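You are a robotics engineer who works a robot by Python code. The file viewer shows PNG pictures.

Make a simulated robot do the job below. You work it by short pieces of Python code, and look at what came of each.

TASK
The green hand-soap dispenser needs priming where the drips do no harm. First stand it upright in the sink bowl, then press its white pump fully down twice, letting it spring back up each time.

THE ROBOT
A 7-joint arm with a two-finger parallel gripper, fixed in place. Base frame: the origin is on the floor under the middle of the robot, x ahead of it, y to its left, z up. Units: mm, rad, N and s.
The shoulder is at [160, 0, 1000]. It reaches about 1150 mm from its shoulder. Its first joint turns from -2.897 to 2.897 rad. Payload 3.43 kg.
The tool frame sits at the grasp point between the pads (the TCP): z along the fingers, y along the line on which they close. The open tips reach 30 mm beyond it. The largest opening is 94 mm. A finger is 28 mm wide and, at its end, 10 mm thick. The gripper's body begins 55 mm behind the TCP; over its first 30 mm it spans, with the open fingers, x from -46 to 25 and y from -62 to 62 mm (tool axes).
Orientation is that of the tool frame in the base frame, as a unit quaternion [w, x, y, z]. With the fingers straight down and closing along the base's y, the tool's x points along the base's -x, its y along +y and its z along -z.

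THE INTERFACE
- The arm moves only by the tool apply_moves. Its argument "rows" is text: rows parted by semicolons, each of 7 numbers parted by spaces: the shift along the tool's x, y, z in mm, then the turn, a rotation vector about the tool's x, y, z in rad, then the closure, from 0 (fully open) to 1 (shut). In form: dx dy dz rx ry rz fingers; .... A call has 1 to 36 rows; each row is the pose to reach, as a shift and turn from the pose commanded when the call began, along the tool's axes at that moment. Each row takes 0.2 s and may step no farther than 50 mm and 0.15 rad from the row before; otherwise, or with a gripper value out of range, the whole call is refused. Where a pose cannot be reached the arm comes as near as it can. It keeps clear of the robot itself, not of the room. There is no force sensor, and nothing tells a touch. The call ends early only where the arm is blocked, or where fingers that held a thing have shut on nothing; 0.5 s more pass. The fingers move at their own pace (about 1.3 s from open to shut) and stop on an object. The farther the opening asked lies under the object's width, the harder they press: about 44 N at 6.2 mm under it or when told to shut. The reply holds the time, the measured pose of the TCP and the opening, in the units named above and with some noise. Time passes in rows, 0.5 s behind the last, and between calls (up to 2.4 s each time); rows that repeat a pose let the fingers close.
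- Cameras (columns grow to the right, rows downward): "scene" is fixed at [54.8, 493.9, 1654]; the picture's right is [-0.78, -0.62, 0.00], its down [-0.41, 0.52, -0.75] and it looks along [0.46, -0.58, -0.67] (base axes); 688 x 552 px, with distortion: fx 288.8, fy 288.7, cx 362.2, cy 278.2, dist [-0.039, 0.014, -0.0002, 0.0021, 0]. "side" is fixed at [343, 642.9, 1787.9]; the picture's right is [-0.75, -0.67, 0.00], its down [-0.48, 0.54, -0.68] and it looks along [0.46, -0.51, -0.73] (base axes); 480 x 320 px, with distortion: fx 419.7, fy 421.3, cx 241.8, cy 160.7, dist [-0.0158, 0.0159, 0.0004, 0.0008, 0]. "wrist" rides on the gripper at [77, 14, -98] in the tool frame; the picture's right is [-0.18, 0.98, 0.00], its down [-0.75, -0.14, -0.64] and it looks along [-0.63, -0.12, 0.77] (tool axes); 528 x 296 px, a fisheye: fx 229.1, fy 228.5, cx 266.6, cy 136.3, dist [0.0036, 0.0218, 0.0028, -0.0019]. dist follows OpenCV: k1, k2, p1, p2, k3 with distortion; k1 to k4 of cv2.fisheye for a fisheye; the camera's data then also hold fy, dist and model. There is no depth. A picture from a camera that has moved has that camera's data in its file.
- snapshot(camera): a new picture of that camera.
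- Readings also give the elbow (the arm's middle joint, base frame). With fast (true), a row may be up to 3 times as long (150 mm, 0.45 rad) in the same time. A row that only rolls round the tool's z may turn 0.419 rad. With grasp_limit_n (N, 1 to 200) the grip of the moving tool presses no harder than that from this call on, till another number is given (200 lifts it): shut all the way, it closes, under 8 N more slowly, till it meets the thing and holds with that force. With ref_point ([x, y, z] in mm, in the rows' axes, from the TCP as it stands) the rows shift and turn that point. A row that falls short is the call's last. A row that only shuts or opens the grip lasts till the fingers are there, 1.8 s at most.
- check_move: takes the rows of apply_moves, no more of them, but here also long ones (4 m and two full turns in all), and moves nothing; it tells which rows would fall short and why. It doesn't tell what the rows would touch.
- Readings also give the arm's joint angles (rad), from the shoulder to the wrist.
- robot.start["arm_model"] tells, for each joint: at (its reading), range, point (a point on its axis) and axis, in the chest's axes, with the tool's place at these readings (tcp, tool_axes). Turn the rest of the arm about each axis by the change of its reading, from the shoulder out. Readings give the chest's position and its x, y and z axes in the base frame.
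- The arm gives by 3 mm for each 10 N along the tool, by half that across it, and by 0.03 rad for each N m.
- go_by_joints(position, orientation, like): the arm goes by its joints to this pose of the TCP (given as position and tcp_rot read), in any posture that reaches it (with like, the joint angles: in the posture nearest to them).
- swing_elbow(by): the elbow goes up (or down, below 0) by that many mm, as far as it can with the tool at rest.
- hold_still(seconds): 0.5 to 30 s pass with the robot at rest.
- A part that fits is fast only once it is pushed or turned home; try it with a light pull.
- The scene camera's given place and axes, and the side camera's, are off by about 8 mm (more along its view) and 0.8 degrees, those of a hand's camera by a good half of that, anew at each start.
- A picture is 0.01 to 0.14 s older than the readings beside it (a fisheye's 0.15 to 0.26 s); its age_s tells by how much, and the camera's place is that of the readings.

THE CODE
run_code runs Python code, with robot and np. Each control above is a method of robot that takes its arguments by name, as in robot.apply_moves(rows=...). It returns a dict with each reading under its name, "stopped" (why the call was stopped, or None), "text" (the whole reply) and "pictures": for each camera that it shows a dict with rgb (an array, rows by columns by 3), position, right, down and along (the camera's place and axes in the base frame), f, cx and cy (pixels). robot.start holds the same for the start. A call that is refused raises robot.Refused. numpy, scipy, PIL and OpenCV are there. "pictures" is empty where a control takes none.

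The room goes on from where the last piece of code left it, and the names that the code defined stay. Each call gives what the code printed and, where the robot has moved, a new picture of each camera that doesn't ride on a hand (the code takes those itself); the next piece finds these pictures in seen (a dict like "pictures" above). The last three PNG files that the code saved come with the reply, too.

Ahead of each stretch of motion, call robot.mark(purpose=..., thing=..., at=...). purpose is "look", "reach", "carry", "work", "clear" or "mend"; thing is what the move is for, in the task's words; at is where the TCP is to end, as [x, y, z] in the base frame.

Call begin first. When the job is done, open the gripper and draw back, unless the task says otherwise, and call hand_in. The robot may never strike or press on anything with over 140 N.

Request:
begin()

```text
The code runs in /workdir/runs/start0.
clock: 0.0
position: [562.8, -37.8, 1338.0]
tcp_rot: [0.0, 0.0, 1.0, 0.0]
opening: 94.0
joint angles: [0.019, -0.161, -0.063, 1.724, -0.01, 1.578, -0.082]
elbow: [123.3, -1.8, 1500.4]
chest position: [161.3, -0.3, 998.6]
chest axes: [[1.0, 0.0, -0.0004], [0.0, 1.0, 0.0], [0.0004, 0.0, 1.0]]
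at 0 s; pictures: scene, side
```

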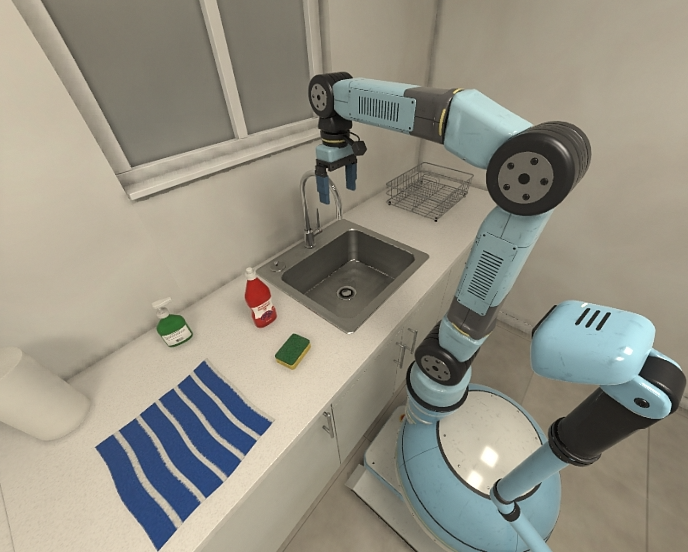

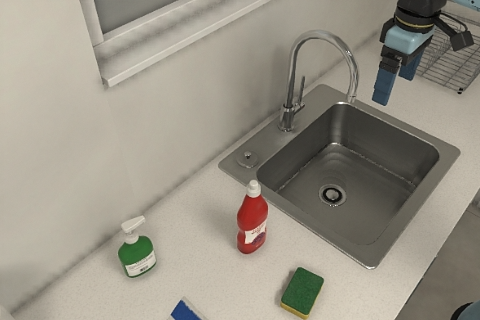

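```python
import numpy as np, cv2
from PIL import Image
print(robot.start.keys())
for k,v in robot.start.items():
    if k not in('pictures',): print(k, v)
for c,p in robot.start['pictures'].items():
    print(c,{k:(v if k!='rgb' else v.shape) for k,v in p.items()})
def crop(p,box,s,name):
    im=Image.fromarray(p['rgb'] if isinstance(p,dict) else p).crop(box)
    im=im.resize((int(im.width*s),int(im.height*s)),Image.BICUBIC); im.save(name)
P=robot.start['pictures']
crop(P['scene'],(130,270,230,370),9,'a.png')
crop(P['side'],(90,195,190,295),9,'b.png')
w=robot.snapshot(camera='wrist')
print(w['text'])
pw=w['pictures']['wrist']
print({k:(v if k!='rgb' else v.shape) for k,v in pw.items()})
crop(pw,(0,0,528,296),2,'c.png')
```

```text
dict_keys(['stopped', 'text', 'clock', 'position', 'tcp_rot', 'opening', 'joint angles', 'elbow', 'chest position', 'chest axes', 'pictures', 'arm_model'])
stopped None
text clock: 0.0
position: [562.8, -37.8, 1338.0]
tcp_rot: [0.0, 0.0, 1.0, 0.0]
opening: 94.0
joint angles: [0.019, -0.161, -0.063, 1.724, -0.01, 1.578, -0.082]
elbow: [123.3, -1.8, 1500.4]
chest position: [161.3, -0.3, 998.6]
chest axes: [[1.0, 0.0, -0.0004], [0.0, 1.0, 0.0], [0.0004, 0.0, 1.0]]
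clock 0.0
position [562.8, -37.8, 1338.0]
tcp_rot [0.0, 0.0, 1.0, 0.0]
opening 94.0
joint angles [0.019, -0.161, -0.063, 1.724, -0.01, 1.578, -0.082]
elbow [123.3, -1.8, 1500.4]
chest position [161.3, -0.3, 998.6]
chest axes [[1.0, 0.0, -0.0004], [0.0, 1.0, 0.0], [0.0004, 0.0, 1.0]]
arm_model {'at': [0.0192, -0.16022, -0.06266, 1.72404, -0.00995, 1.57743, -0.08116], 'range': [[-2.86234, 2.86234], [-1.46608, 2.05949], [-2.56563, 2.56563], [0.03491, 2.56563], [-2.86234, 2.86234], [-2.00713, 2.00713], [-3.00197, 3.00197]], 'point': [[-0.3, 0.0, -158.5], [-0.4, 0.0, 1.5], [-24.3, 0.4, 149.1], [-37.9, -2.0, 500.2], [102.6, -13.8, 544.0], [402.1, -38.2, 546.1], [402.1, -38.2, 476.1]], 'axis': [[0.0004, 0.0, -1.0], [0.0192, 0.9998, 0.0], [-0.1599, 0.0031, 0.9871], [0.081, 0.9967, 0.01], [0.9967, -0.081, 0.0071], [0.081, 0.9967, 0.0001], [0.0004, 0.0, -1.0]], 'slides': [False, False, False, False, False, False, False], 'tcp': [402.1, -38.2, 341.1], 'tool_axes': [[-1.0, 0.0, -0.0004], [0.0, 1.0, 0.0], [0.0004, 0.0, -1.0]]}
scene {'position': array([  54.8,  493.9, 1654. ]), 'right': array([-0.784 , -0.6207,  0.    ]), 'down': array([-0.4135,  0.5223, -0.7458]), 'along': array([ 0.4629, -0.5847, -0.6662]), 'f': 288.8, 'cx': 362.2, 'cy': 278.2, 'fy': 288.7, 'dist': array([-0.039 ,  0.014 , -0.0002,  0.0021,  0.    ]), 'model': 'radial', 'age_s': 0.114, 'rgb': (552, 688, 3)}
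wrist {'position': array([ 487. ,  -26.4, 1435.7]), 'right': array([ 0.1838,  0.983 , -0.0012]), 'down': array([ 0.7555, -0.1405,  0.6399]), 'along': array([ 0.6289, -0.1185, -0.7685]), 'f': 229.1, 'cx': 266.6, 'cy': 136.3, 'fy': 228.5, 'dist': array([ 0.0036,  0.0218,  0.0028, -0.0019]), 'model': 'fisheye', 'age_s': 0.187, 'rgb': (296, 528, 3)}
side {'position': array([ 343. ,  642.9, 1787.9]), 'right': array([-0.7469, -0.665 ,  0.    ]), 'down': array([-0.4845,  0.5442, -0.6849]), 'along': array([ 0.4554, -0.5116, -0.7286]), 'f': 419.7, 'cx': 241.8, 'cy': 160.7, 'fy': 421.3, 'dist': array([-0.0158,  0.0159,  0.0004,  0.0008,  0.    ]), 'model': 'radial', 'age_s': 0.096, 'rgb': (320, 480, 3)}
taken
{'position': array([ 487. ,  -26.4, 1435.7]), 'right': array([ 0.1838,  0.983 , -0.0012]), 'down': array([ 0.7555, -0.1405,  0.6399]), 'along': array([ 0.6289, -0.1185, -0.7685]), 'f': 229.1, 'cx': 266.6, 'cy': 136.3, 'fy': 228.5, 'dist': array([ 0.0036,  0.0218,  0.0028, -0.0019]), 'model': 'fisheye', 'age_s': 0.187, 'rgb': (296, 528, 3)}
at 0 s; pictures: a.png, b.png, c.png
```

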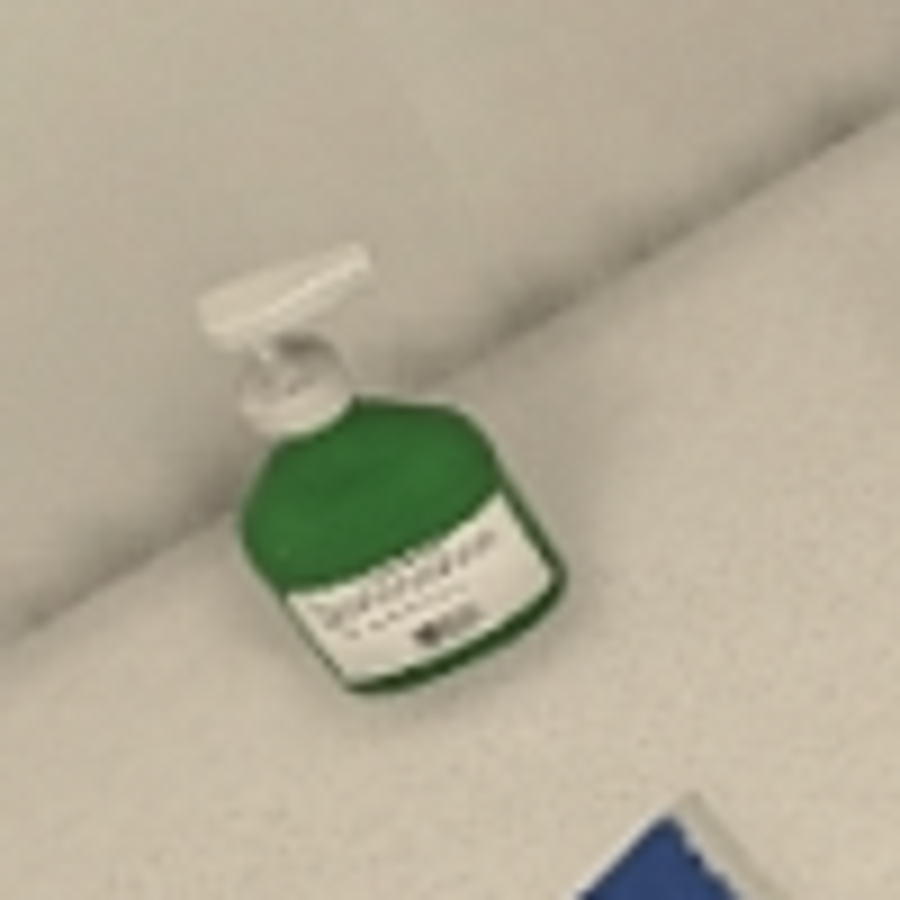

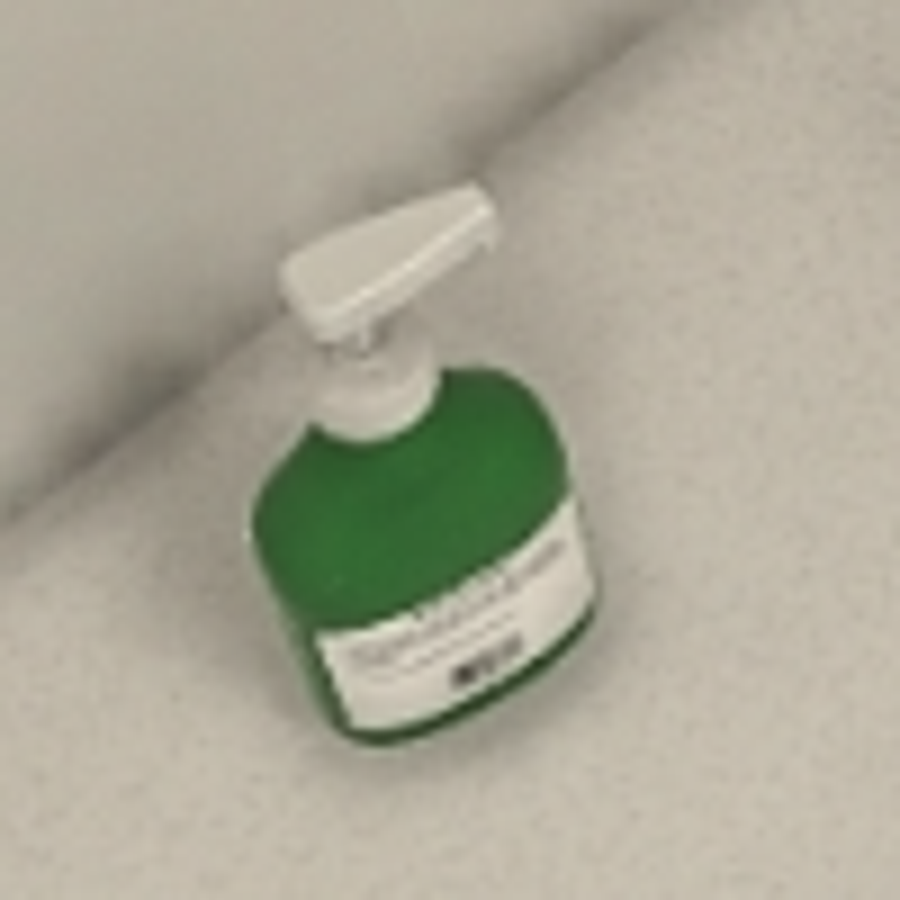

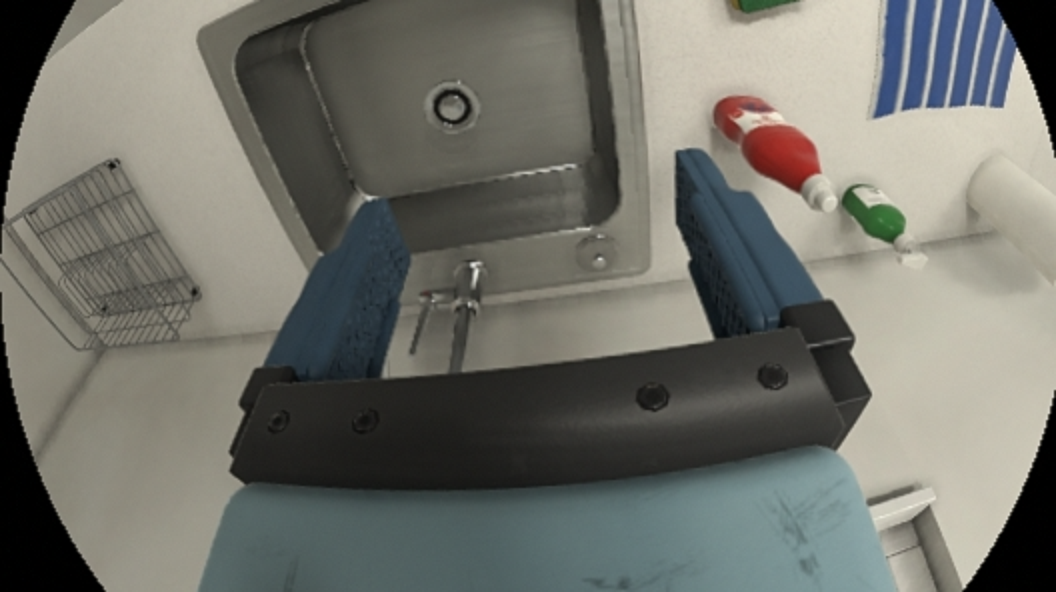

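```python
from scipy.spatial.transform import Rotation as Rot
from scipy.optimize import least_squares
from PIL import ImageDraw
def Km(p): return np.array([[p['f'],0,p['cx']],[0,p['fy'],p['cy']],[0,0,1.]])
def Rm(p):
    R=np.array([p['right'],p['down'],p['along']],float)
    u,s,vt=np.linalg.svd(R); return u@vt
def ray(p,uv):
    a=np.array(uv,float).reshape(1,1,2)
    if p['model']=='fisheye': n=cv2.fisheye.undistortPoints(a,Km(p),np.array(p['dist'],float))[0,0]
    else: n=cv2.undistortPointsIter(a,Km(p),np.array(p['dist'],float),None,None,(3,50,1e-9))[0,0] if hasattr(cv2,'undistortPointsIter') else cv2.undistortPoints(a,Km(p),np.array(p['dist'],float))[0,0]
    d=Rm(p).T@np.array([n[0],n[1],1]); return np.array(p['position'],float),d/np.linalg.norm(d)
def proj(p,X):
    X=np.atleast_2d(np.array(X,float)); c=(X-p['position'])@Rm(p).T
    if p['model']=='fisheye':
        r=np.hypot(c[:,0],c[:,1]); th=np.arctan2(r,c[:,2]); k=p['dist']
        td=th*(1+k[0]*th**2+k[1]*th**4+k[2]*th**6+k[3]*th**8)
        x=c[:,0]/np.maximum(r,1e-9)*td; y=c[:,1]/np.maximum(r,1e-9)*td
    else:
        a=c[:,0]/c[:,2]; b=c[:,1]/c[:,2]; r2=a*a+b*b; k1,k2,p1,p2,k3=p['dist']
        m=1+k1*r2+k2*r2**2+k3*r2**3
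        x=a*m+2*p1*a*b+p2*(r2+2*a*a); y=b*m+p1*(r2+2*b*b)+2*p2*a*b
    return np.stack([p['f']*x+p['cx'],p['fy']*y+p['cy']],1)
def onz(p,uv,z):
    o,d=ray(p,uv); return o+d*(z-o[2])/d[2]
def tri(obs):
    A=np.zeros((3,3)); b=np.zeros(3)
    for p,uv in obs:
        o,d=ray(p,uv); M=np.eye(3)-np.outer(d,d); A+=M; b+=M@o
    X=np.linalg.solve(A,b)
    return X,[np.round(proj(p,X)[0]-uv,1) for p,uv in obs]
def gcrop(p,box,s,name,step=10,pts=None,lines=None):
    im=Image.fromarray(p['rgb']).crop(box)
    im=im.resize((int(im.width*s),int(im.height*s)),Image.BICUBIC)
    d=ImageDraw.Draw(im)
    f=lambda u,v:((u-box[0]+.5)*s,(v-box[1]+.5)*s)
    if step:
        for u in range((box[0]//step+1)*step,box[2],step):
            x=f(u,0)[0]; d.line([(x,0),(x,8)],fill='yellow'); d.text((x-8,10),str(u),fill='yellow')
            for v in range((box[1]//step+1)*step,box[3],step):
                x,y=f(u,v); d.rectangle([x-.5,y-.5,x+.5,y+.5],fill='cyan')
        for v in range((box[1]//step+1)*step,box[3],step):
            y=f(0,v)[1]; d.line([(0,y),(8,y)],fill='yellow'); d.text((10,y-5),str(v),fill='yellow')
    if pts is not None:
        for q in pts:
            x,y=f(*q); d.ellipse([x-2,y-2,x+2,y+2],fill='red')
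    if lines is not None:
        for L in lines: d.line([f(*q) for q in L],fill='magenta')
    im.save(name)
S0,D0,W0=P['scene'],P['side'],pw
gcrop(S0,(235,160,445,345),5,'a.png')
gcrop(D0,(205,20,475,280),4,'b.png')
gcrop(W0,(85,0,365,190),4,'c.png')
```

```text
at 0 s; pictures: a.png, b.png, c.png
```

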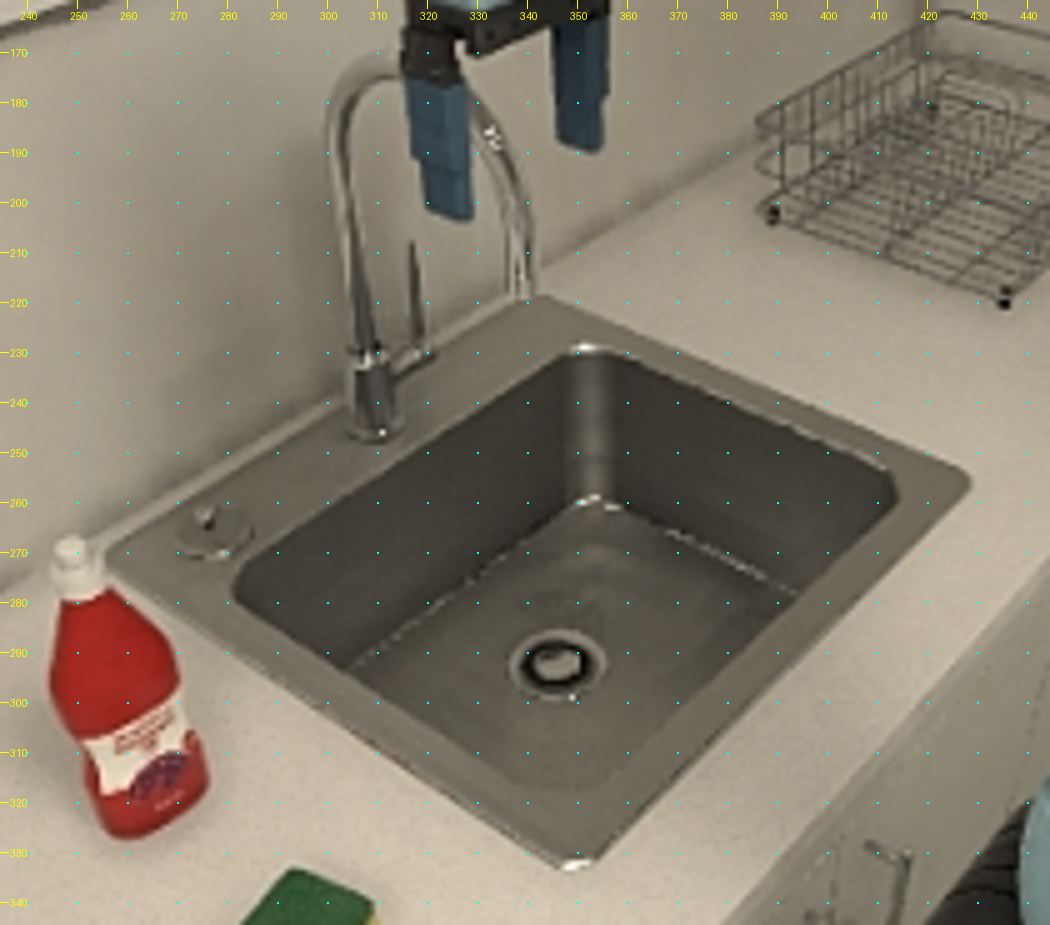

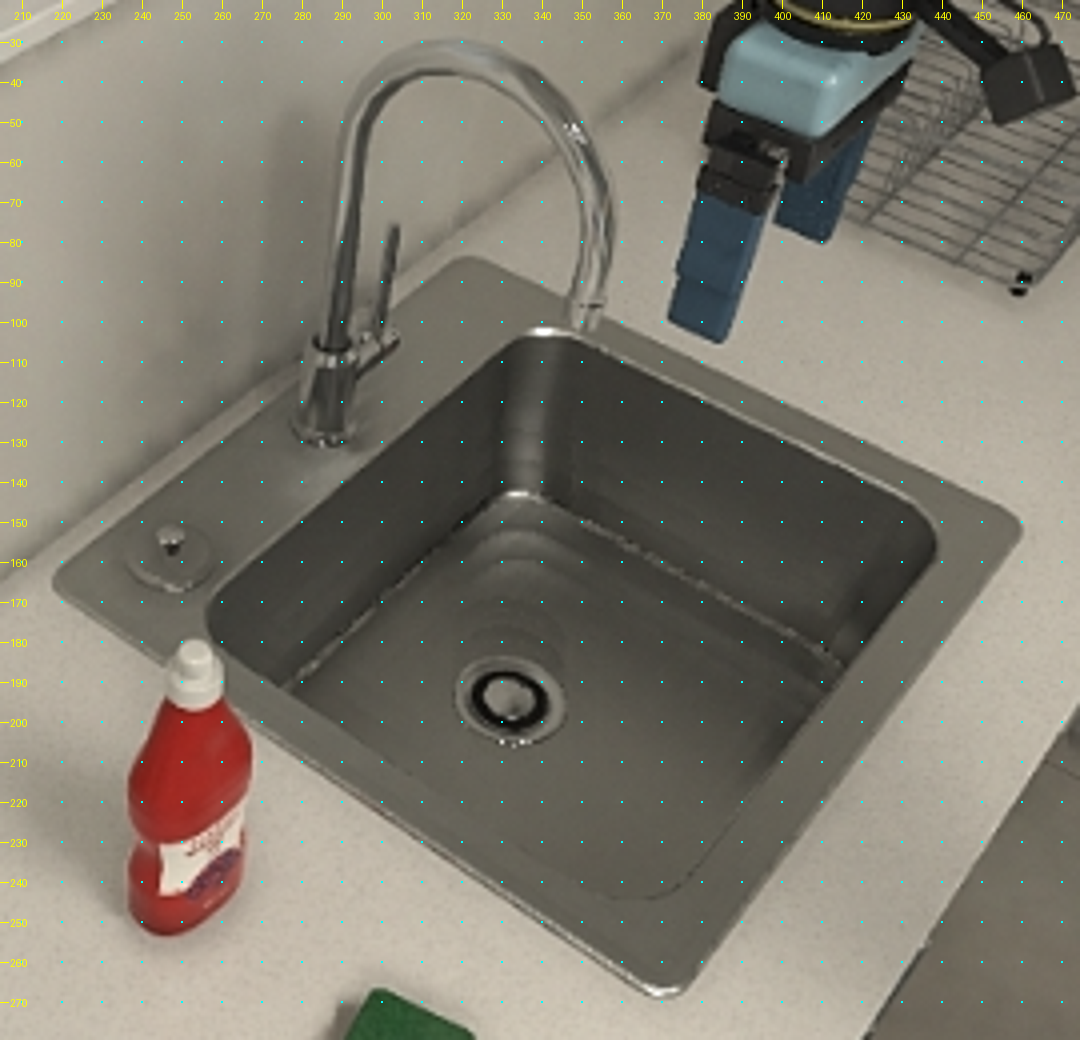

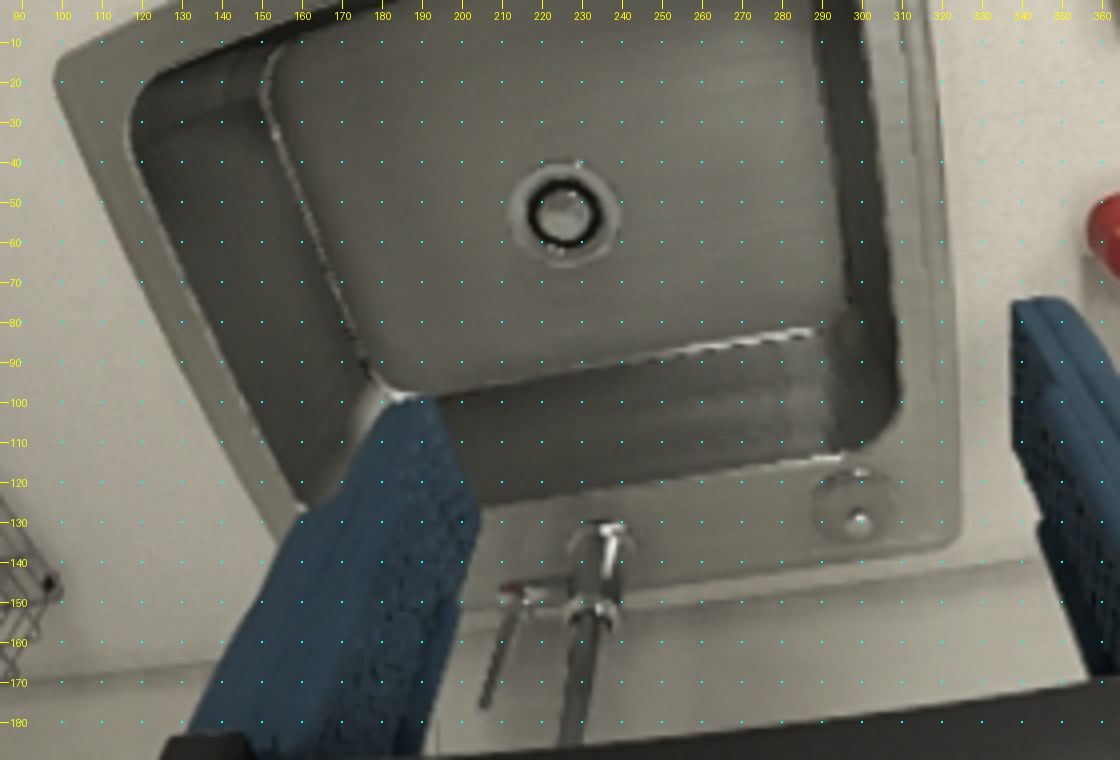

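```python
def avg(cam,n=6):
    ps=[robot.snapshot(camera=cam)['pictures'][cam] for _ in range(n)]
    q=dict(ps[-1]); q['rgb']=np.mean([p['rgb'].astype(float) for p in ps],0).round().astype(np.uint8)
    for k in('position','right','down','along'): q[k]=np.mean([p[k] for p in ps],0)
    return q
S0,D0,W0=avg('scene',3),avg('side',3),avg('wrist',3)
gcrop(W0,(345,0,528,150),6,'a.png')
gcrop(S0,(140,255,325,440),6,'b.png')
gcrop(D0,(100,170,340,320),5,'c.png')
print(W0['position'],W0['along'])
```

```text
[ 487.   -26.4 1435.7] [ 0.6289 -0.1185 -0.7685]
at 0 s; pictures: a.png, b.png, c.png
```

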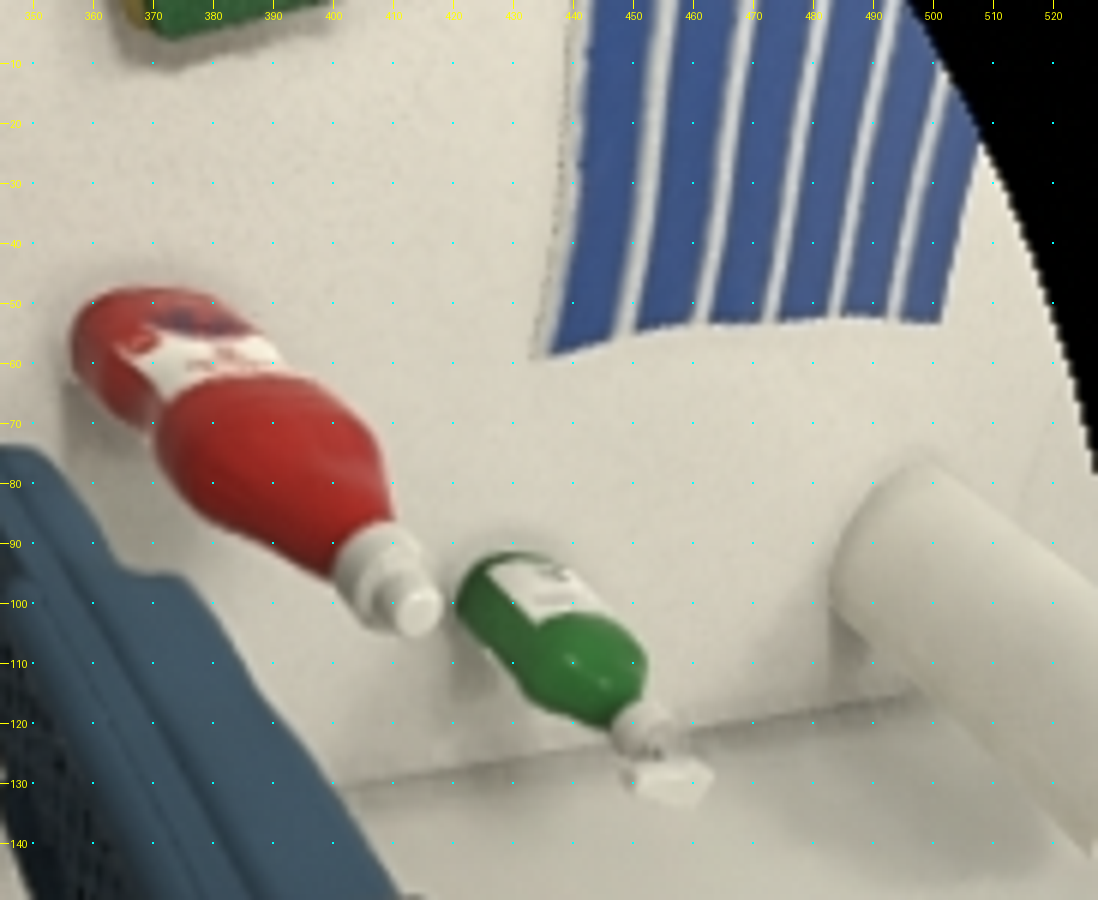

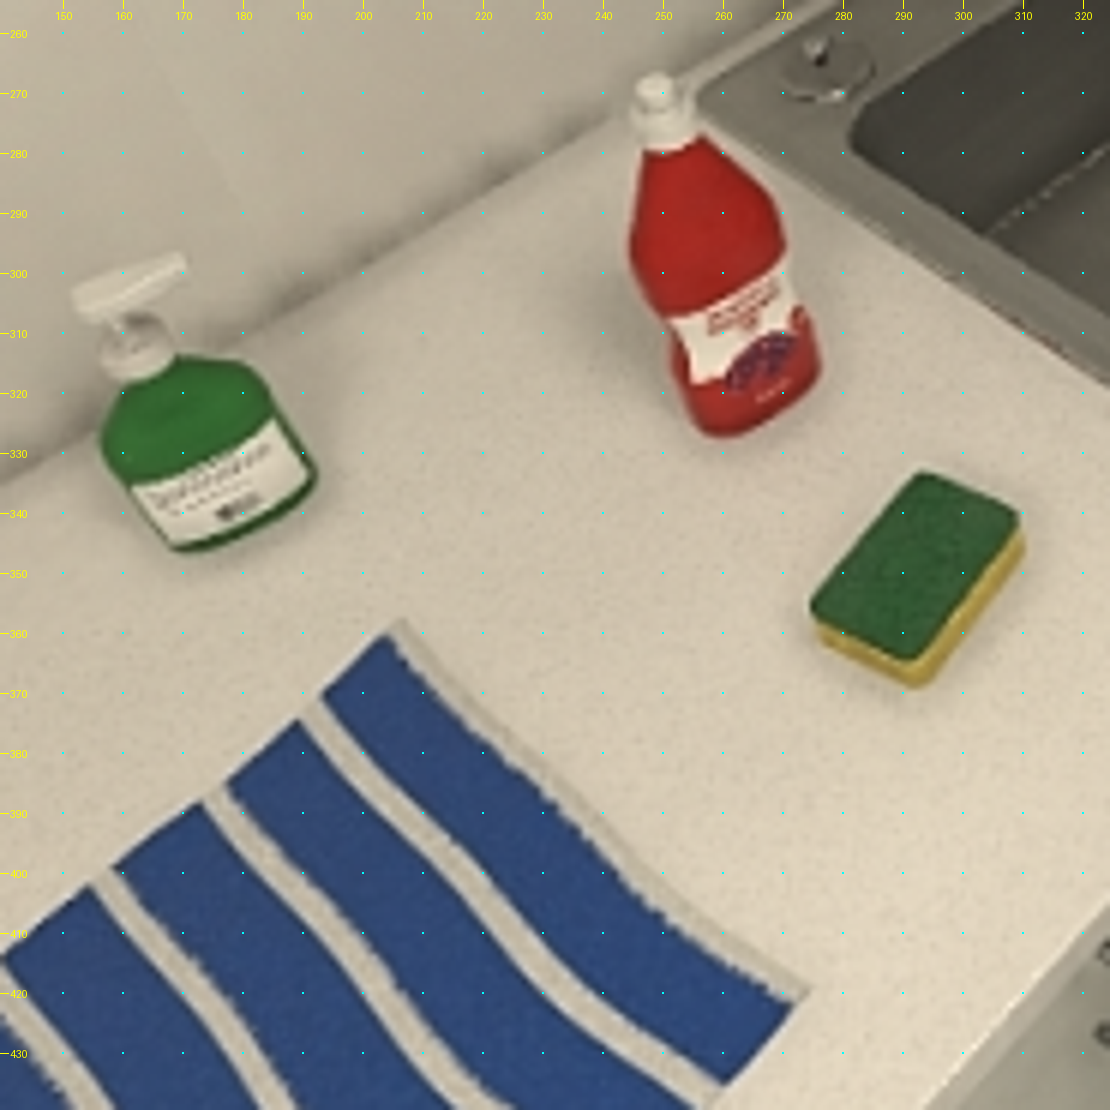

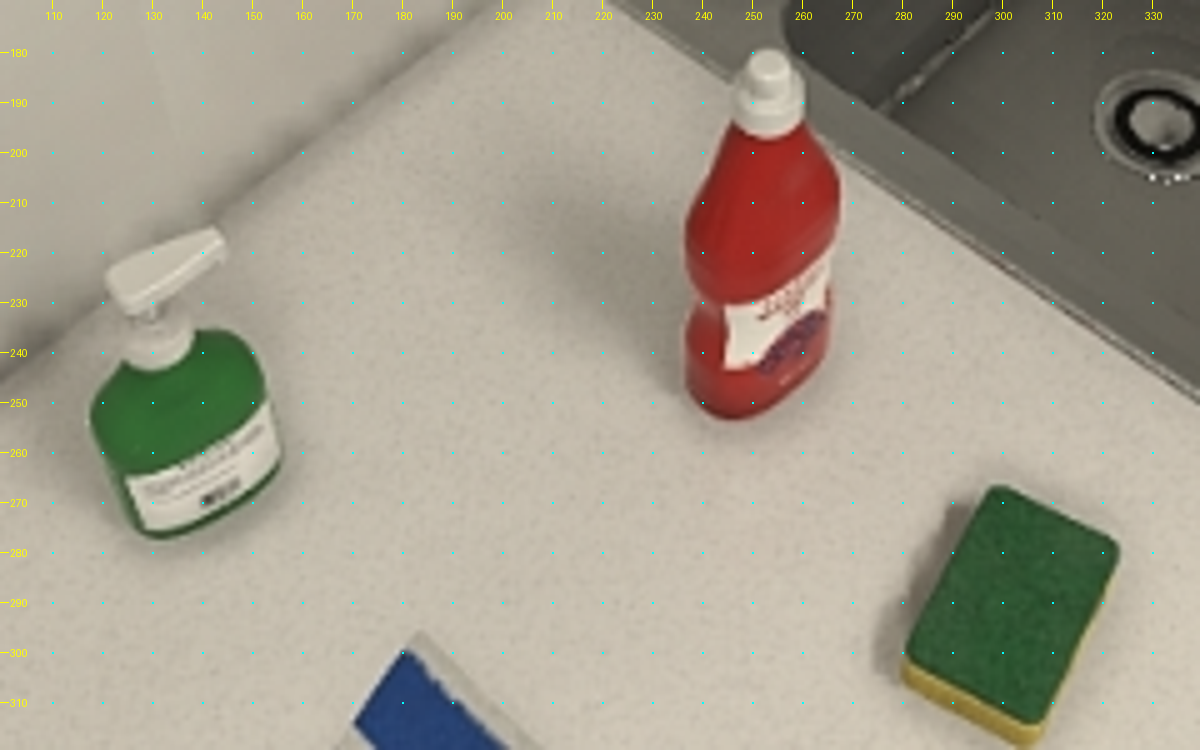

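```python
obs={
'drain':dict(S=(345.8,292.2),D=(332,194.7),W=(225.7,53)),
'redcap':dict(S=(248.6,269),D=(253.2,182.7),W=(414.3,100.6)),
't0':dict(S=(203.7,360),D=(181,299.4),W=(436.2,58.8)),
't1':dict(S=(193,370.2),D=(170.2,314),W=(446.5,56)),
't2':dict(S=(189.2,374.2),W=(450,54.7)),
't3':dict(S=(177.2,385),W=(460,53.3)),
't4':dict(S=(173,388.2),W=(462.5,53.3)),
't5':dict(S=(158,399),W=(471.5,53.3)),
't6':dict(S=(154.2,401.8),W=(474,53.2)),
'knob':dict(S=(275.6,262.2),D=(247.3,154),W=(299,129.7)),
'lever':dict(S=(317,208),D=(303.4,76),W=(205.5,176.5)),
'rack1':dict(S=(435.4,219.5),D=(459.5,91),W=(56,81.5)),
'rack2':dict(S=(389,202.6),W=(96.5,145.5)),
'sinkFL':dict(S=(255.5,271),D=(217.5,165.5),W=(323.3,134)),
'sinkNR':dict(S=(428.6,255.6),D=(460,151.3),W=(98,17)),
'sinkNL':dict(S=(349.5,333.3),D=(371,268.5)),
'stem':dict(S=(160.3,310),D=(130.2,233.3),W=(453.8,124.8)),
'qr':dict(S=(177.3,339.9),D=(141,269.3),W=(438.5,95)),
'spout':dict(S=(338.3,219.5),D=(351,101)),
'fing':dict(S=(324,202.8),D=(378.5,102.8)),
}
C0=dict(S=S0,D=D0,W=W0)
for k,o in obs.items():
    X,r=tri([(C0[c],uv) for c,uv in o.items()]); print(k,X.round(1),r)
def adj(p,x):
    q=dict(p); R=Rm(p); q['position']=p['position']+R.T@x[:3]
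    R2=Rot.from_rotvec(x[3:6]).as_matrix()@R
    q['right'],q['down'],q['along']=R2; return q
names=list(obs)
X0=np.array([tri([(C0[c],uv) for c,uv in obs[k].items()])[0] for k in names])
def res(x):
    cs={c:adj(C0[c],x[6*i:6*i+6]) for i,c in enumerate('SDW')}
    X=x[18:].reshape(-1,3); r=[]
    for k,Xk in zip(names,X):
        for c,uv in obs[k].items(): r+=list((proj(cs[c],Xk)[0]-uv)/0.5)
    for i,s in enumerate((1,1,.55)):
        r+=list(x[6*i:6*i+3]/(np.array([4.5,4.5,7])*s))+list(x[6*i+3:6*i+6]/(.009*s))
    r+=list((X[names.index('fing')]-[562.8,-37.8+56,1308])/1.5)
    zt=[X[names.index(f't{i}')][2] for i in range(7)]
    zs=[X[names.index(k)][2] for k in('sinkFL','sinkNR','sinkNL')]
    r+=list((np.array(zs)-np.mean(zs))/1.)+list((np.array(zt)-np.mean(zs)-1)/2.)
    return np.array(r)
sol=least_squares(res,np.r_[np.zeros(18),X0.ravel()],loss='soft_l1',x_scale='jac')
print(sol.cost,sol.x[:18].reshape(3,6).round(4))
cal=dict(zip('SDW',sol.x[:18].reshape(3,6)))
C={c:adj(C0[c],cal[c]) for c in 'SDW'}
for k,X in zip(names,sol.x[18:].reshape(-1,3)): print(k,X.round(1),[np.round(proj(C[c],X)[0]-uv,1) for c,uv in obs[k].items()])
```

```text
drain [ 700.1 -201.4  714.9] [array([0.3, 1.3]), array([-0.3, -2.6]), array([ 0.6, -0.7])]
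redcap [ 705.3  201.9 1121.9] [array([-0.3,  0.7]), array([-0.6, -2.4]), array([-0. , -2.1])]
t0 [726.3 420.4 896.7] [array([-0.5,  0.5]), array([-1. , -2.5]), array([-0.2, -1.8])]
t1 [718.8 458.9 896.9] [array([-0.6,  0.6]), array([-0.9, -2.5]), array([-0.2, -1.6])]
t2 [717.7 471.3 897.7] [array([-0.7, -0.4]), array([-0.4, -0.7])]
t3 [712.6 510.4 898.6] [array([-1. , -0.6]), array([-0.5, -1. ])]
t4 [713.4 522.7 897.4] [array([-1. , -0.6]), array([-0.5, -0.9])]
t5 [714.2 563.8 897.3] [array([-0.9, -0.5]), array([-0.4, -0.8])]
t6 [713.3 573.9 898.6] [array([-1. , -0.5]), array([-0.4, -0.8])]
knob [902.3  -7.3 915.1] [array([0.4, 1.1]), array([-0.5, -2.6]), array([ 0.6, -1. ])]
lever [ 904.9 -266.9 1050.3] [array([0.2, 0.9]), array([ 0.1, -3. ]), array([ 1. , -1.5])]
rack1 [ 558.5 -738.2  905.2] [array([0.2, 0.5]), array([ 1.4, -3.2]), array([ 2.3, -1.4])]
rack2 [ 844.  -745.9  910.1] [array([ 0.6, -0.5]), array([ 1.1, -0.1])]
sinkFL [951.3  66.6 891.1] [array([-0.2,  1.1]), array([-0.1, -2.8]), array([ 0.2, -1.2])]
sinkNR [ 445.7 -468.9  888. ] [array([0.6, 1.1]), array([ 0.1, -3.3]), array([ 1.8, -1. ])]
sinkNL [443.1  71.9 900.4] [array([-0.5,  1.1]), array([ 0.7, -1.5])]
stem [ 860.5  425.9 1033.8] [array([0.1, 0.3]), array([-1.6, -3.3]), array([ 0.2, -2.5])]
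qr [836.4 438.1 921.8] [array([-0.6,  0.5]), array([-0.5, -2.3]), array([-0.1, -1.5])]
spout [ 695.8 -174.  1113.9] [array([-0.3,  0.6]), array([ 0.5, -0.8])]
fing [ 557.9   20.3 1300.8] [array([-0.6,  1.3]), array([ 1.1, -1.7])]
13.602877513767389 [[-5.6944e+00 -3.2932e+00  3.2380e-01 -2.6000e-03 -4.6000e-03  9.0000e-04]
 [-1.6249e+00 -1.5440e-01 -1.5518e+00 -1.2800e-02 -2.2000e-03  3.1000e-03]
 [ 4.8570e-01  2.4040e-01 -8.8740e-01  2.8000e-03 -2.3000e-03  6.7000e-03]]
drain [ 699.2 -199.9  733.5] [array([-0.1,  0.1]), array([-0.1, -0.2]), array([-0. , -0.1])]
redcap [ 705.   199.6 1129.1] [array([0.2, 0.1]), array([0.1, 0.2]), array([0.1, 0.4])]
t0 [725.4 415.3 905.4] [array([ 0.1, -0.1]), array([-0.2,  0. ]), array([-0.1, -0.2])]
t1 [718.  453.5 905.3] [array([ 0.1, -0. ]), array([-0.1,  0. ]), array([-0., -0.])]
t2 [714.6 467.2 904.9] [array([0.1, 0. ]), array([0. , 0.1])]
t3 [709.6 506.  905.3] [array([-0.2, -0.1]), array([-0.2, -0.2])]
t4 [709.9 517.9 904.8] [array([-0.1, -0.1]), array([-0.1, -0.2])]
t5 [710.6 558.7 904.7] [array([-0., -0.]), array([ 0., -0.])]
t6 [710.  568.8 905.3] [array([-0.,  0.]), array([-0.1, -0. ])]
knob [899.5  -7.9 927.9] [array([0.3, 0.3]), array([0.1, 0.1]), array([0.1, 0.5])]
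lever [ 903.5 -264.7 1062.1] [array([-0.2,  0.2]), array([0.2, 0.2]), array([-0.1,  0.3])]
rack1 [ 565.3 -751.7  908.7] [array([ 0.1, -0. ]), array([ 0.2, -0.2]), array([ 0.4, -0. ])]
rack2 [ 852.7 -756.6  909.3] [array([ 0.2, -0.1]), array([ 0.1, -0. ])]
sinkFL [947.8  65.8 904. ] [array([-0.4,  0.4]), array([ 0.5, -0. ]), array([-0. ,  0.3])]
sinkNR [ 448.8 -465.2  903.9] [array([ 0., -0.]), array([-0.3, -0.7]), array([-0.1, -0.7])]
sinkNL [448.8  64.5 904. ] [array([-0. , -0.1]), array([0. , 0.1])]
stem [ 857.7  422.2 1041.4] [array([0.5, 0.1]), array([-0.6, -0.5]), array([ 0.2, -0.8])]
qr [834.4 433.3 930.8] [array([-0.3, -0. ]), array([0.3, 0.2]), array([-0.1,  0.2])]
spout [ 703.7 -184.5 1119.2] [array([ 0.2, -0.9]), array([-0.2,  0.4])]
fing [ 562.2   17.8 1307.6] [array([-0.4,  0. ]), array([ 0.1, -0.1])]
at 0 s; pictures: none, as the robot has not moved
```

```python
for n,c,uvs in [('rim','D',[(256,175),(262,166),(300,131),(330,105),(345,102),(380,118),(430,144),(438,157),(415,187),(380,238),(365,244),(310,215)]),('rim','W',[(117,32),(122,18),(150,8),(140,88),(160,126),(205,126),(250,119),(295,114),(309,100),(305,45),(300,5)])]:
    print(n,c,[onz(C[c],uv,904)[:2].round().tolist() for uv in uvs])
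for n,c,uvs in [('floor','D',[(278,191),(300,171),(328,145),(340,144),(380,164),(412,184)]),('floor','W',[(151,22),(153,32),(165,64),(178,95),(200,98),(260,86.5),(286,82.5),(296,65),(292,30),(288,5),(165,4)])]:
    print(n,c,[onz(C[c],uv,738)[:2].round().tolist() for uv in uvs])
gcrop(C['W'],(412,85,472,140),16,'a.png',5)
gcrop(C['S'],(145,292,200,350),16,'b.png',5)
gcrop(C['D'],(110,210,165,282),14,'c.png',5)
# wall line
print([onz(C['W'],uv,902)[:2].round() for uv in [(404,131),(460,121),(490,116),(300,144),(130,165.5)]])
print([onz(C['S'],uv,902)[:2].round() for uv in [(88,400),(80,425),(45,440),(60,390)]])
```

```text
rim D [[842.0, 20.0], [852.0, -18.0], [859.0, -214.0], [861.0, -387.0], [832.0, -434.0], [703.0, -439.0], [528.0, -432.0], [486.0, -395.0], [485.0, -240.0], [475.0, -26.0], [494.0, 15.0], [646.0, 33.0]]
rim W [[510.0, -425.0], [482.0, -394.0], [486.0, -308.0], [684.0, -432.0], [825.0, -430.0], [853.0, -281.0], [853.0, -142.0], [858.0, -13.0], [818.0, 30.0], [661.0, 34.0], [563.0, 34.0]]
floor D [[837.0, -91.0], [836.0, -211.0], [836.0, -381.0], [806.0, -415.0], [649.0, -423.0], [525.0, -412.0]]
floor W [[530.0, -410.0], [564.0, -415.0], [684.0, -416.0], [812.0, -416.0], [842.0, -337.0], [840.0, -115.0], [839.0, -25.0], [781.0, 16.0], [662.0, 18.0], [582.0, 17.0], [491.0, -343.0]]
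[array([985., 353.]), array([979., 607.]), array([978., 783.]), array([977.,  -9.]), array([ 982., -667.])]
[array([860., 681.]), array([799., 716.]), array([824., 780.]), array([955., 721.])]
at 0 s; pictures: a.png, b.png, c.png
```

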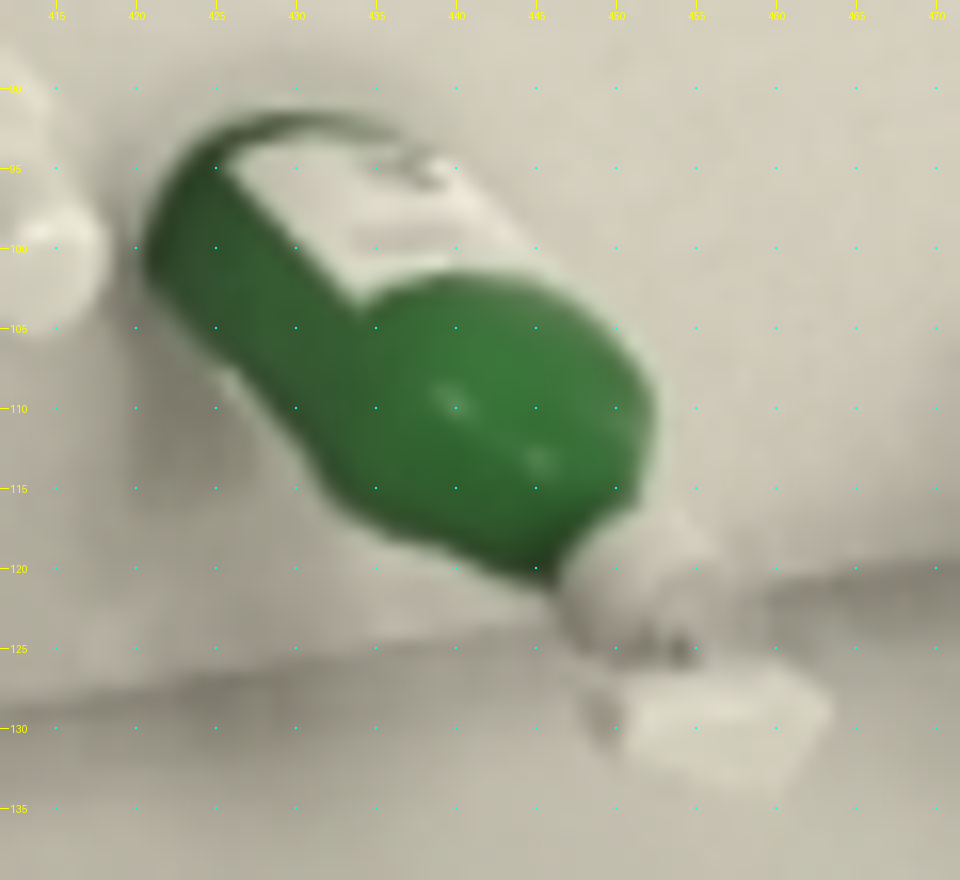

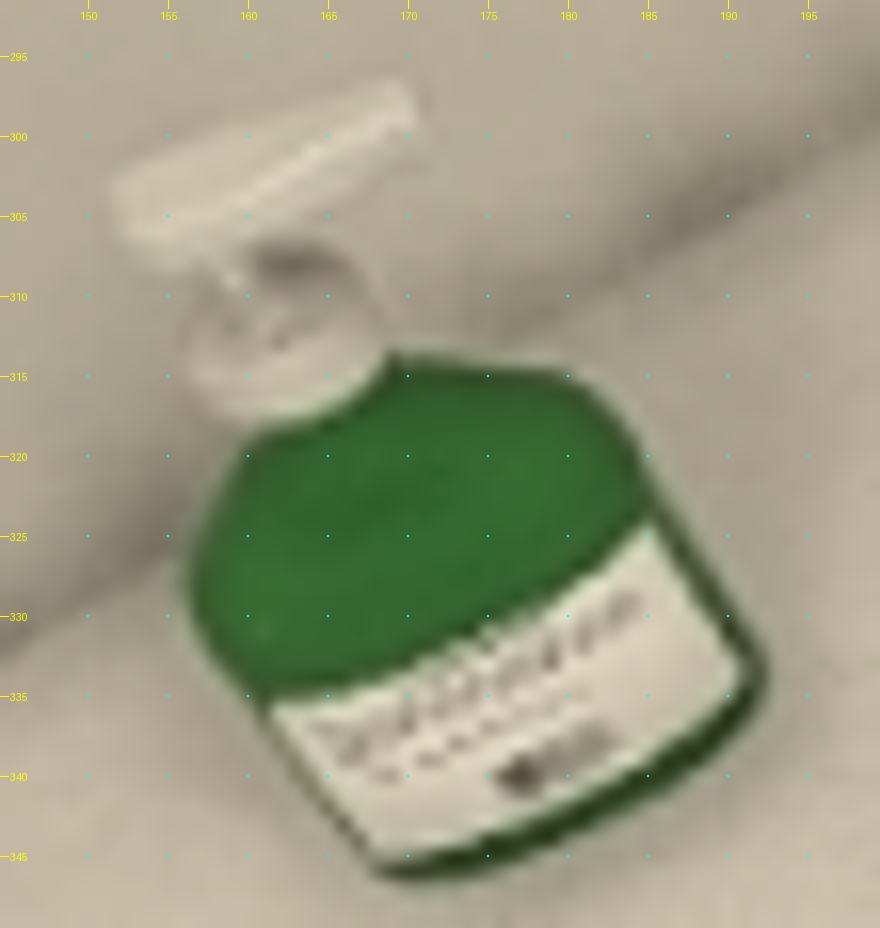

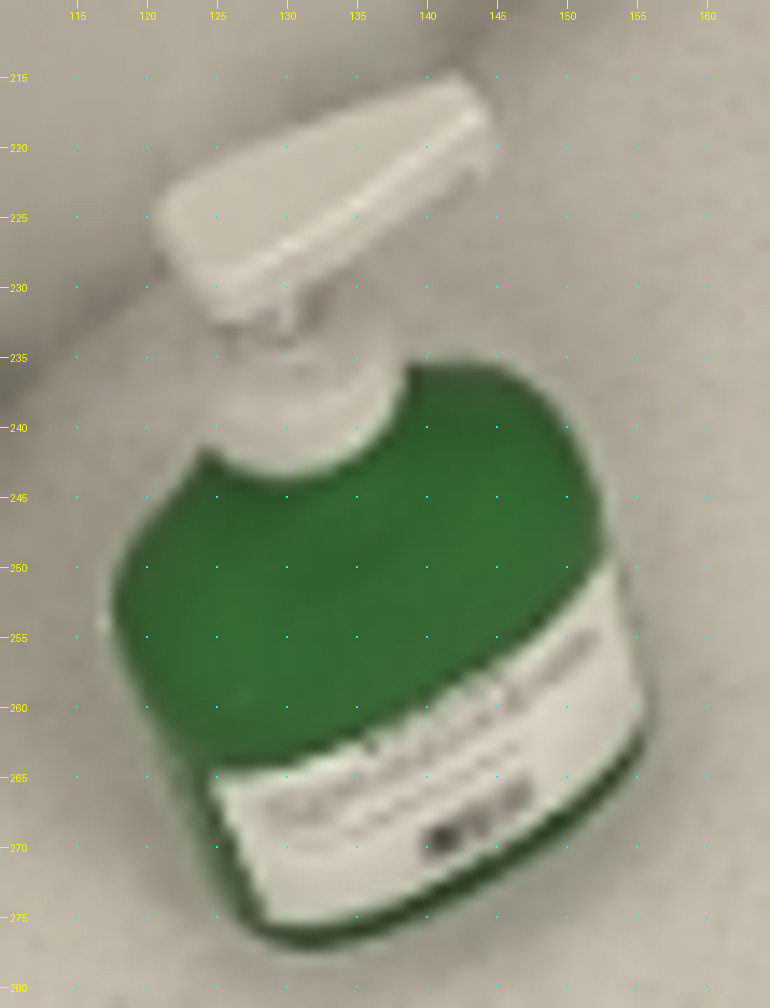

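```python
from scipy.spatial import ConvexHull
sil=dict(
W=[(420.5,101),(421.5,97),(424.5,93),(429.5,91.3),(434,91.9),(436.5,93),(447,103),(450.5,106),(452.4,110),(451.3,116),(445,121.2),(439,118.8),(434,117),(431,114),(426,107.5),(422,103.7)],
S=[(159.5,319.5),(157.3,324),(156.1,328),(157.5,332),(161,337),(165,342),(168,346),(171.5,346.6),(177,345.3),(183,342.7),(188,339.8),(191.3,337),(192.4,333.5),(189,327.5),(185.3,321.5),(182.5,316.8),(179,314.5),(174,314),(169,313.5)],
D=[(123.6,242),(120,247),(117.4,252),(118.3,257.5),(121.5,265),(124.5,272),(127.3,276.2),(131.5,277.5),(137,276.5),(143,274),(150,269.7),(155,264.5),(155.8,261),(152.8,247),(151,240.5),(147.5,236.6),(143,235.2),(139,235.4)])
def body(x,z0=902):
    cx,cy,yaw,a,b,n,h1,h2,h3,f=x
    t=np.linspace(0,2*np.pi,72,endpoint=False); out=[]
    se=lambda c,n:np.sign(c)*abs(c)**(2/n)
    for z,aa,bb,nn in[(0,a-3,b-3,n),(4,a,b,n),(h1,a,b,n),(h2,16+(a-16)*f,16+(b-16)*f,n),(h3,16,16,2)]:
        u=aa*se(np.cos(t),nn); v=bb*se(np.sin(t),nn)
        out.append(np.stack([cx+u*np.cos(yaw)-v*np.sin(yaw),cy+u*np.sin(yaw)+v*np.cos(yaw),np.full_like(u,z0+z)],1))
    return out
def silres(p,X,pts):
    h=ConvexHull(proj(p,X)); return (np.array(pts)@h.equations[:,:2].T+h.equations[:,2]).max(1)
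def r2(x):
    X=np.vstack(body(x)); return np.r_[np.concatenate([silres(C[c],X,sil[c]) for c in sil]),(x[9]-.8)*5]
s=least_squares(r2,[857,422,-1.8,42,26,2.5,85,100,120,.8],x_scale=[1,1,.02,1,1,.1,1,1,1,.02])
bx=s.x; print(bx.round(2),np.degrees(bx[2]),np.std(s.fun))
for n,o in dict(noz=dict(S=(169.7,297.6),D=(143,216.3),W=(450.7,130.3)),backnear=dict(S=(153,306),D=(124.7,230),W=(463,128.7)),backfar=dict(S=(151.5,303),D=(120.7,224),W=(460.5,133.8)),
  labR=dict(S=(185,324.3),D=(152.6,249.3),W=(434,103.7)),labRb=dict(S=(191,334),D=(155.4,261),W=(425.5,94.7))).items():
    print(n,tri([(C[c],uv) for c,uv in o.items()]))
for z in(1055,1060): print([onz(C['D'],uv,z).round(1) for uv in[(120.7,224),(124.7,230),(142,215),(144,218)]])
for c,box,sc,nm in[('W',(412,85,472,140),12,'a.png'),('D',(110,210,165,282),10,'c.png')]:
    gcrop(C[c],box,sc,nm,0,lines=[proj(C[c],np.vstack([r,r[:1]])) for r in body(bx)],pts=proj(C[c],[[bx[0],bx[1],z] for z in range(1020,1071,10)]))
```

```text
[ 8.5892e+02  4.2211e+02 -1.7800e+00  3.8300e+01  2.3500e+01  2.5200e+00
  7.9930e+01  8.5550e+01  1.0482e+02  8.2000e-01] -102.00684299360161 0.2551885673749156
noz (array([ 850.5803845 ,  386.3953222 , 1069.77223245]), [array([ 0.1, -0.2]), array([-0.2,  0.1]), array([ 0. , -0.2])])
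backnear (array([ 852.36221263,  432.68040124, 1070.10763538]), [array([0.1, 0.2]), array([-0.2, -0.5]), array([ 0.1, -0.2])])
backfar (array([ 869.04828141,  429.93925319, 1070.61911779]), [array([-0. , -0.2]), array([-0.1,  0. ]), array([-0. , -0.2])])
labR (array([836.09270544, 392.28824174, 966.01170114]), [array([-0.2, -0.1]), array([-0.2, -0.3]), array([-0.1, -0.5])])
labRb (array([836.3672062 , 392.81810045, 916.61631136]), [array([-0.1,  0.2]), array([-0.1, -0.5]), array([-0. , -0.3])])
[array([ 880.3,  425.1, 1055. ]), array([ 861.7,  428.8, 1055. ]), array([ 865.2,  379.8, 1055. ]), array([ 855.7,  382. , 1055. ])]
[array([ 876.6,  426.6, 1060. ]), array([ 858.1,  430.3, 1060. ]), array([ 861.6,  381.6, 1060. ]), array([ 852.2,  383.8, 1060. ])]
at 0 s; pictures: a.png, c.png
```

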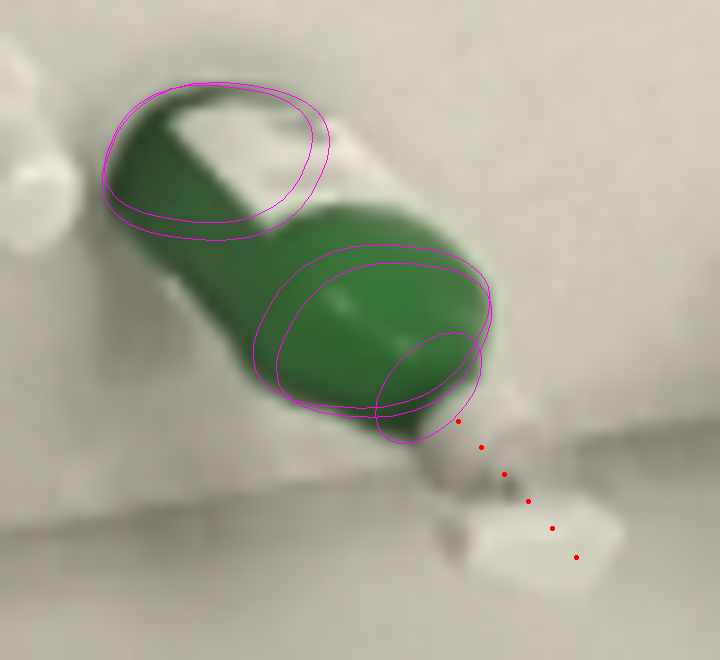

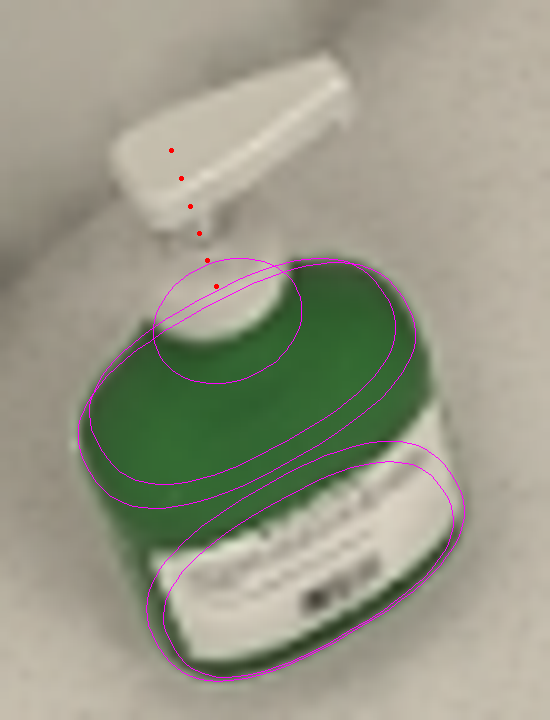

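```python
gcrop(C['S'],(100,60,400,230),4,'a.png',20)
gcrop(C['D'],(60,0,480,130),3,'b.png',20)
def ring(c,r,z): 
    t=np.linspace(0,2*np.pi,49); return np.stack([c[0]+r*np.cos(t),c[1]+r*np.sin(t),np.full_like(t,z)],1)
colb=dict(D=[(124.5,241.7),(127,243.2),(130,243.6),(133.5,242.9),(136.5,240.7),(138.2,237.7)],S=[(160.5,318.3),(163.5,317.9),(166.5,316.3),(168.4,314.2)],W=[(446.3,121.5),(447.3,119.3),(449,117.6),(451,116.4)])
def r3(x):
    return np.concatenate([silres(C[c],ring(x[:2],x[2],x[3]),colb[c]) for c in colb]+[(x[:2]-[858.7,422])*.5])
s=least_squares(r3,[859,422,16,1020]); print(s.x,np.std(s.fun))
print('sill',tri([(C['S'],(133,202)),(C['D'],(108,87))]))
for uv in[(291,80),(295,50),(315,33),(340,45),(354,75),(351,101)]:
    o,d=ray(C['D'],uv); print((o+d*(-200-o[1])/d[1]).round())
print(onz(C['D'],(285.5,125),904),onz(C['S'],(309.5,244),904))
```

```text
[ 858.52016178  422.34545136   16.20608314 1024.21841417] 0.13105547633308498
sill (array([ 969.4738032 ,  325.26410555, 1308.8384714 ]), [array([ 0.3, -0.6]), array([-0.4,  0.8])])
[ 904. -200. 1082.]
[ 901. -200. 1181.]
[ 847. -200. 1252.]
[ 772. -200. 1247.]
[ 718. -200. 1185.]
[ 710. -200. 1108.]
[ 910.40349495 -205.68181106  904.        ] [ 913.68133163 -206.27930813  904.        ]
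at 0 s; pictures: a.png, b.png
```

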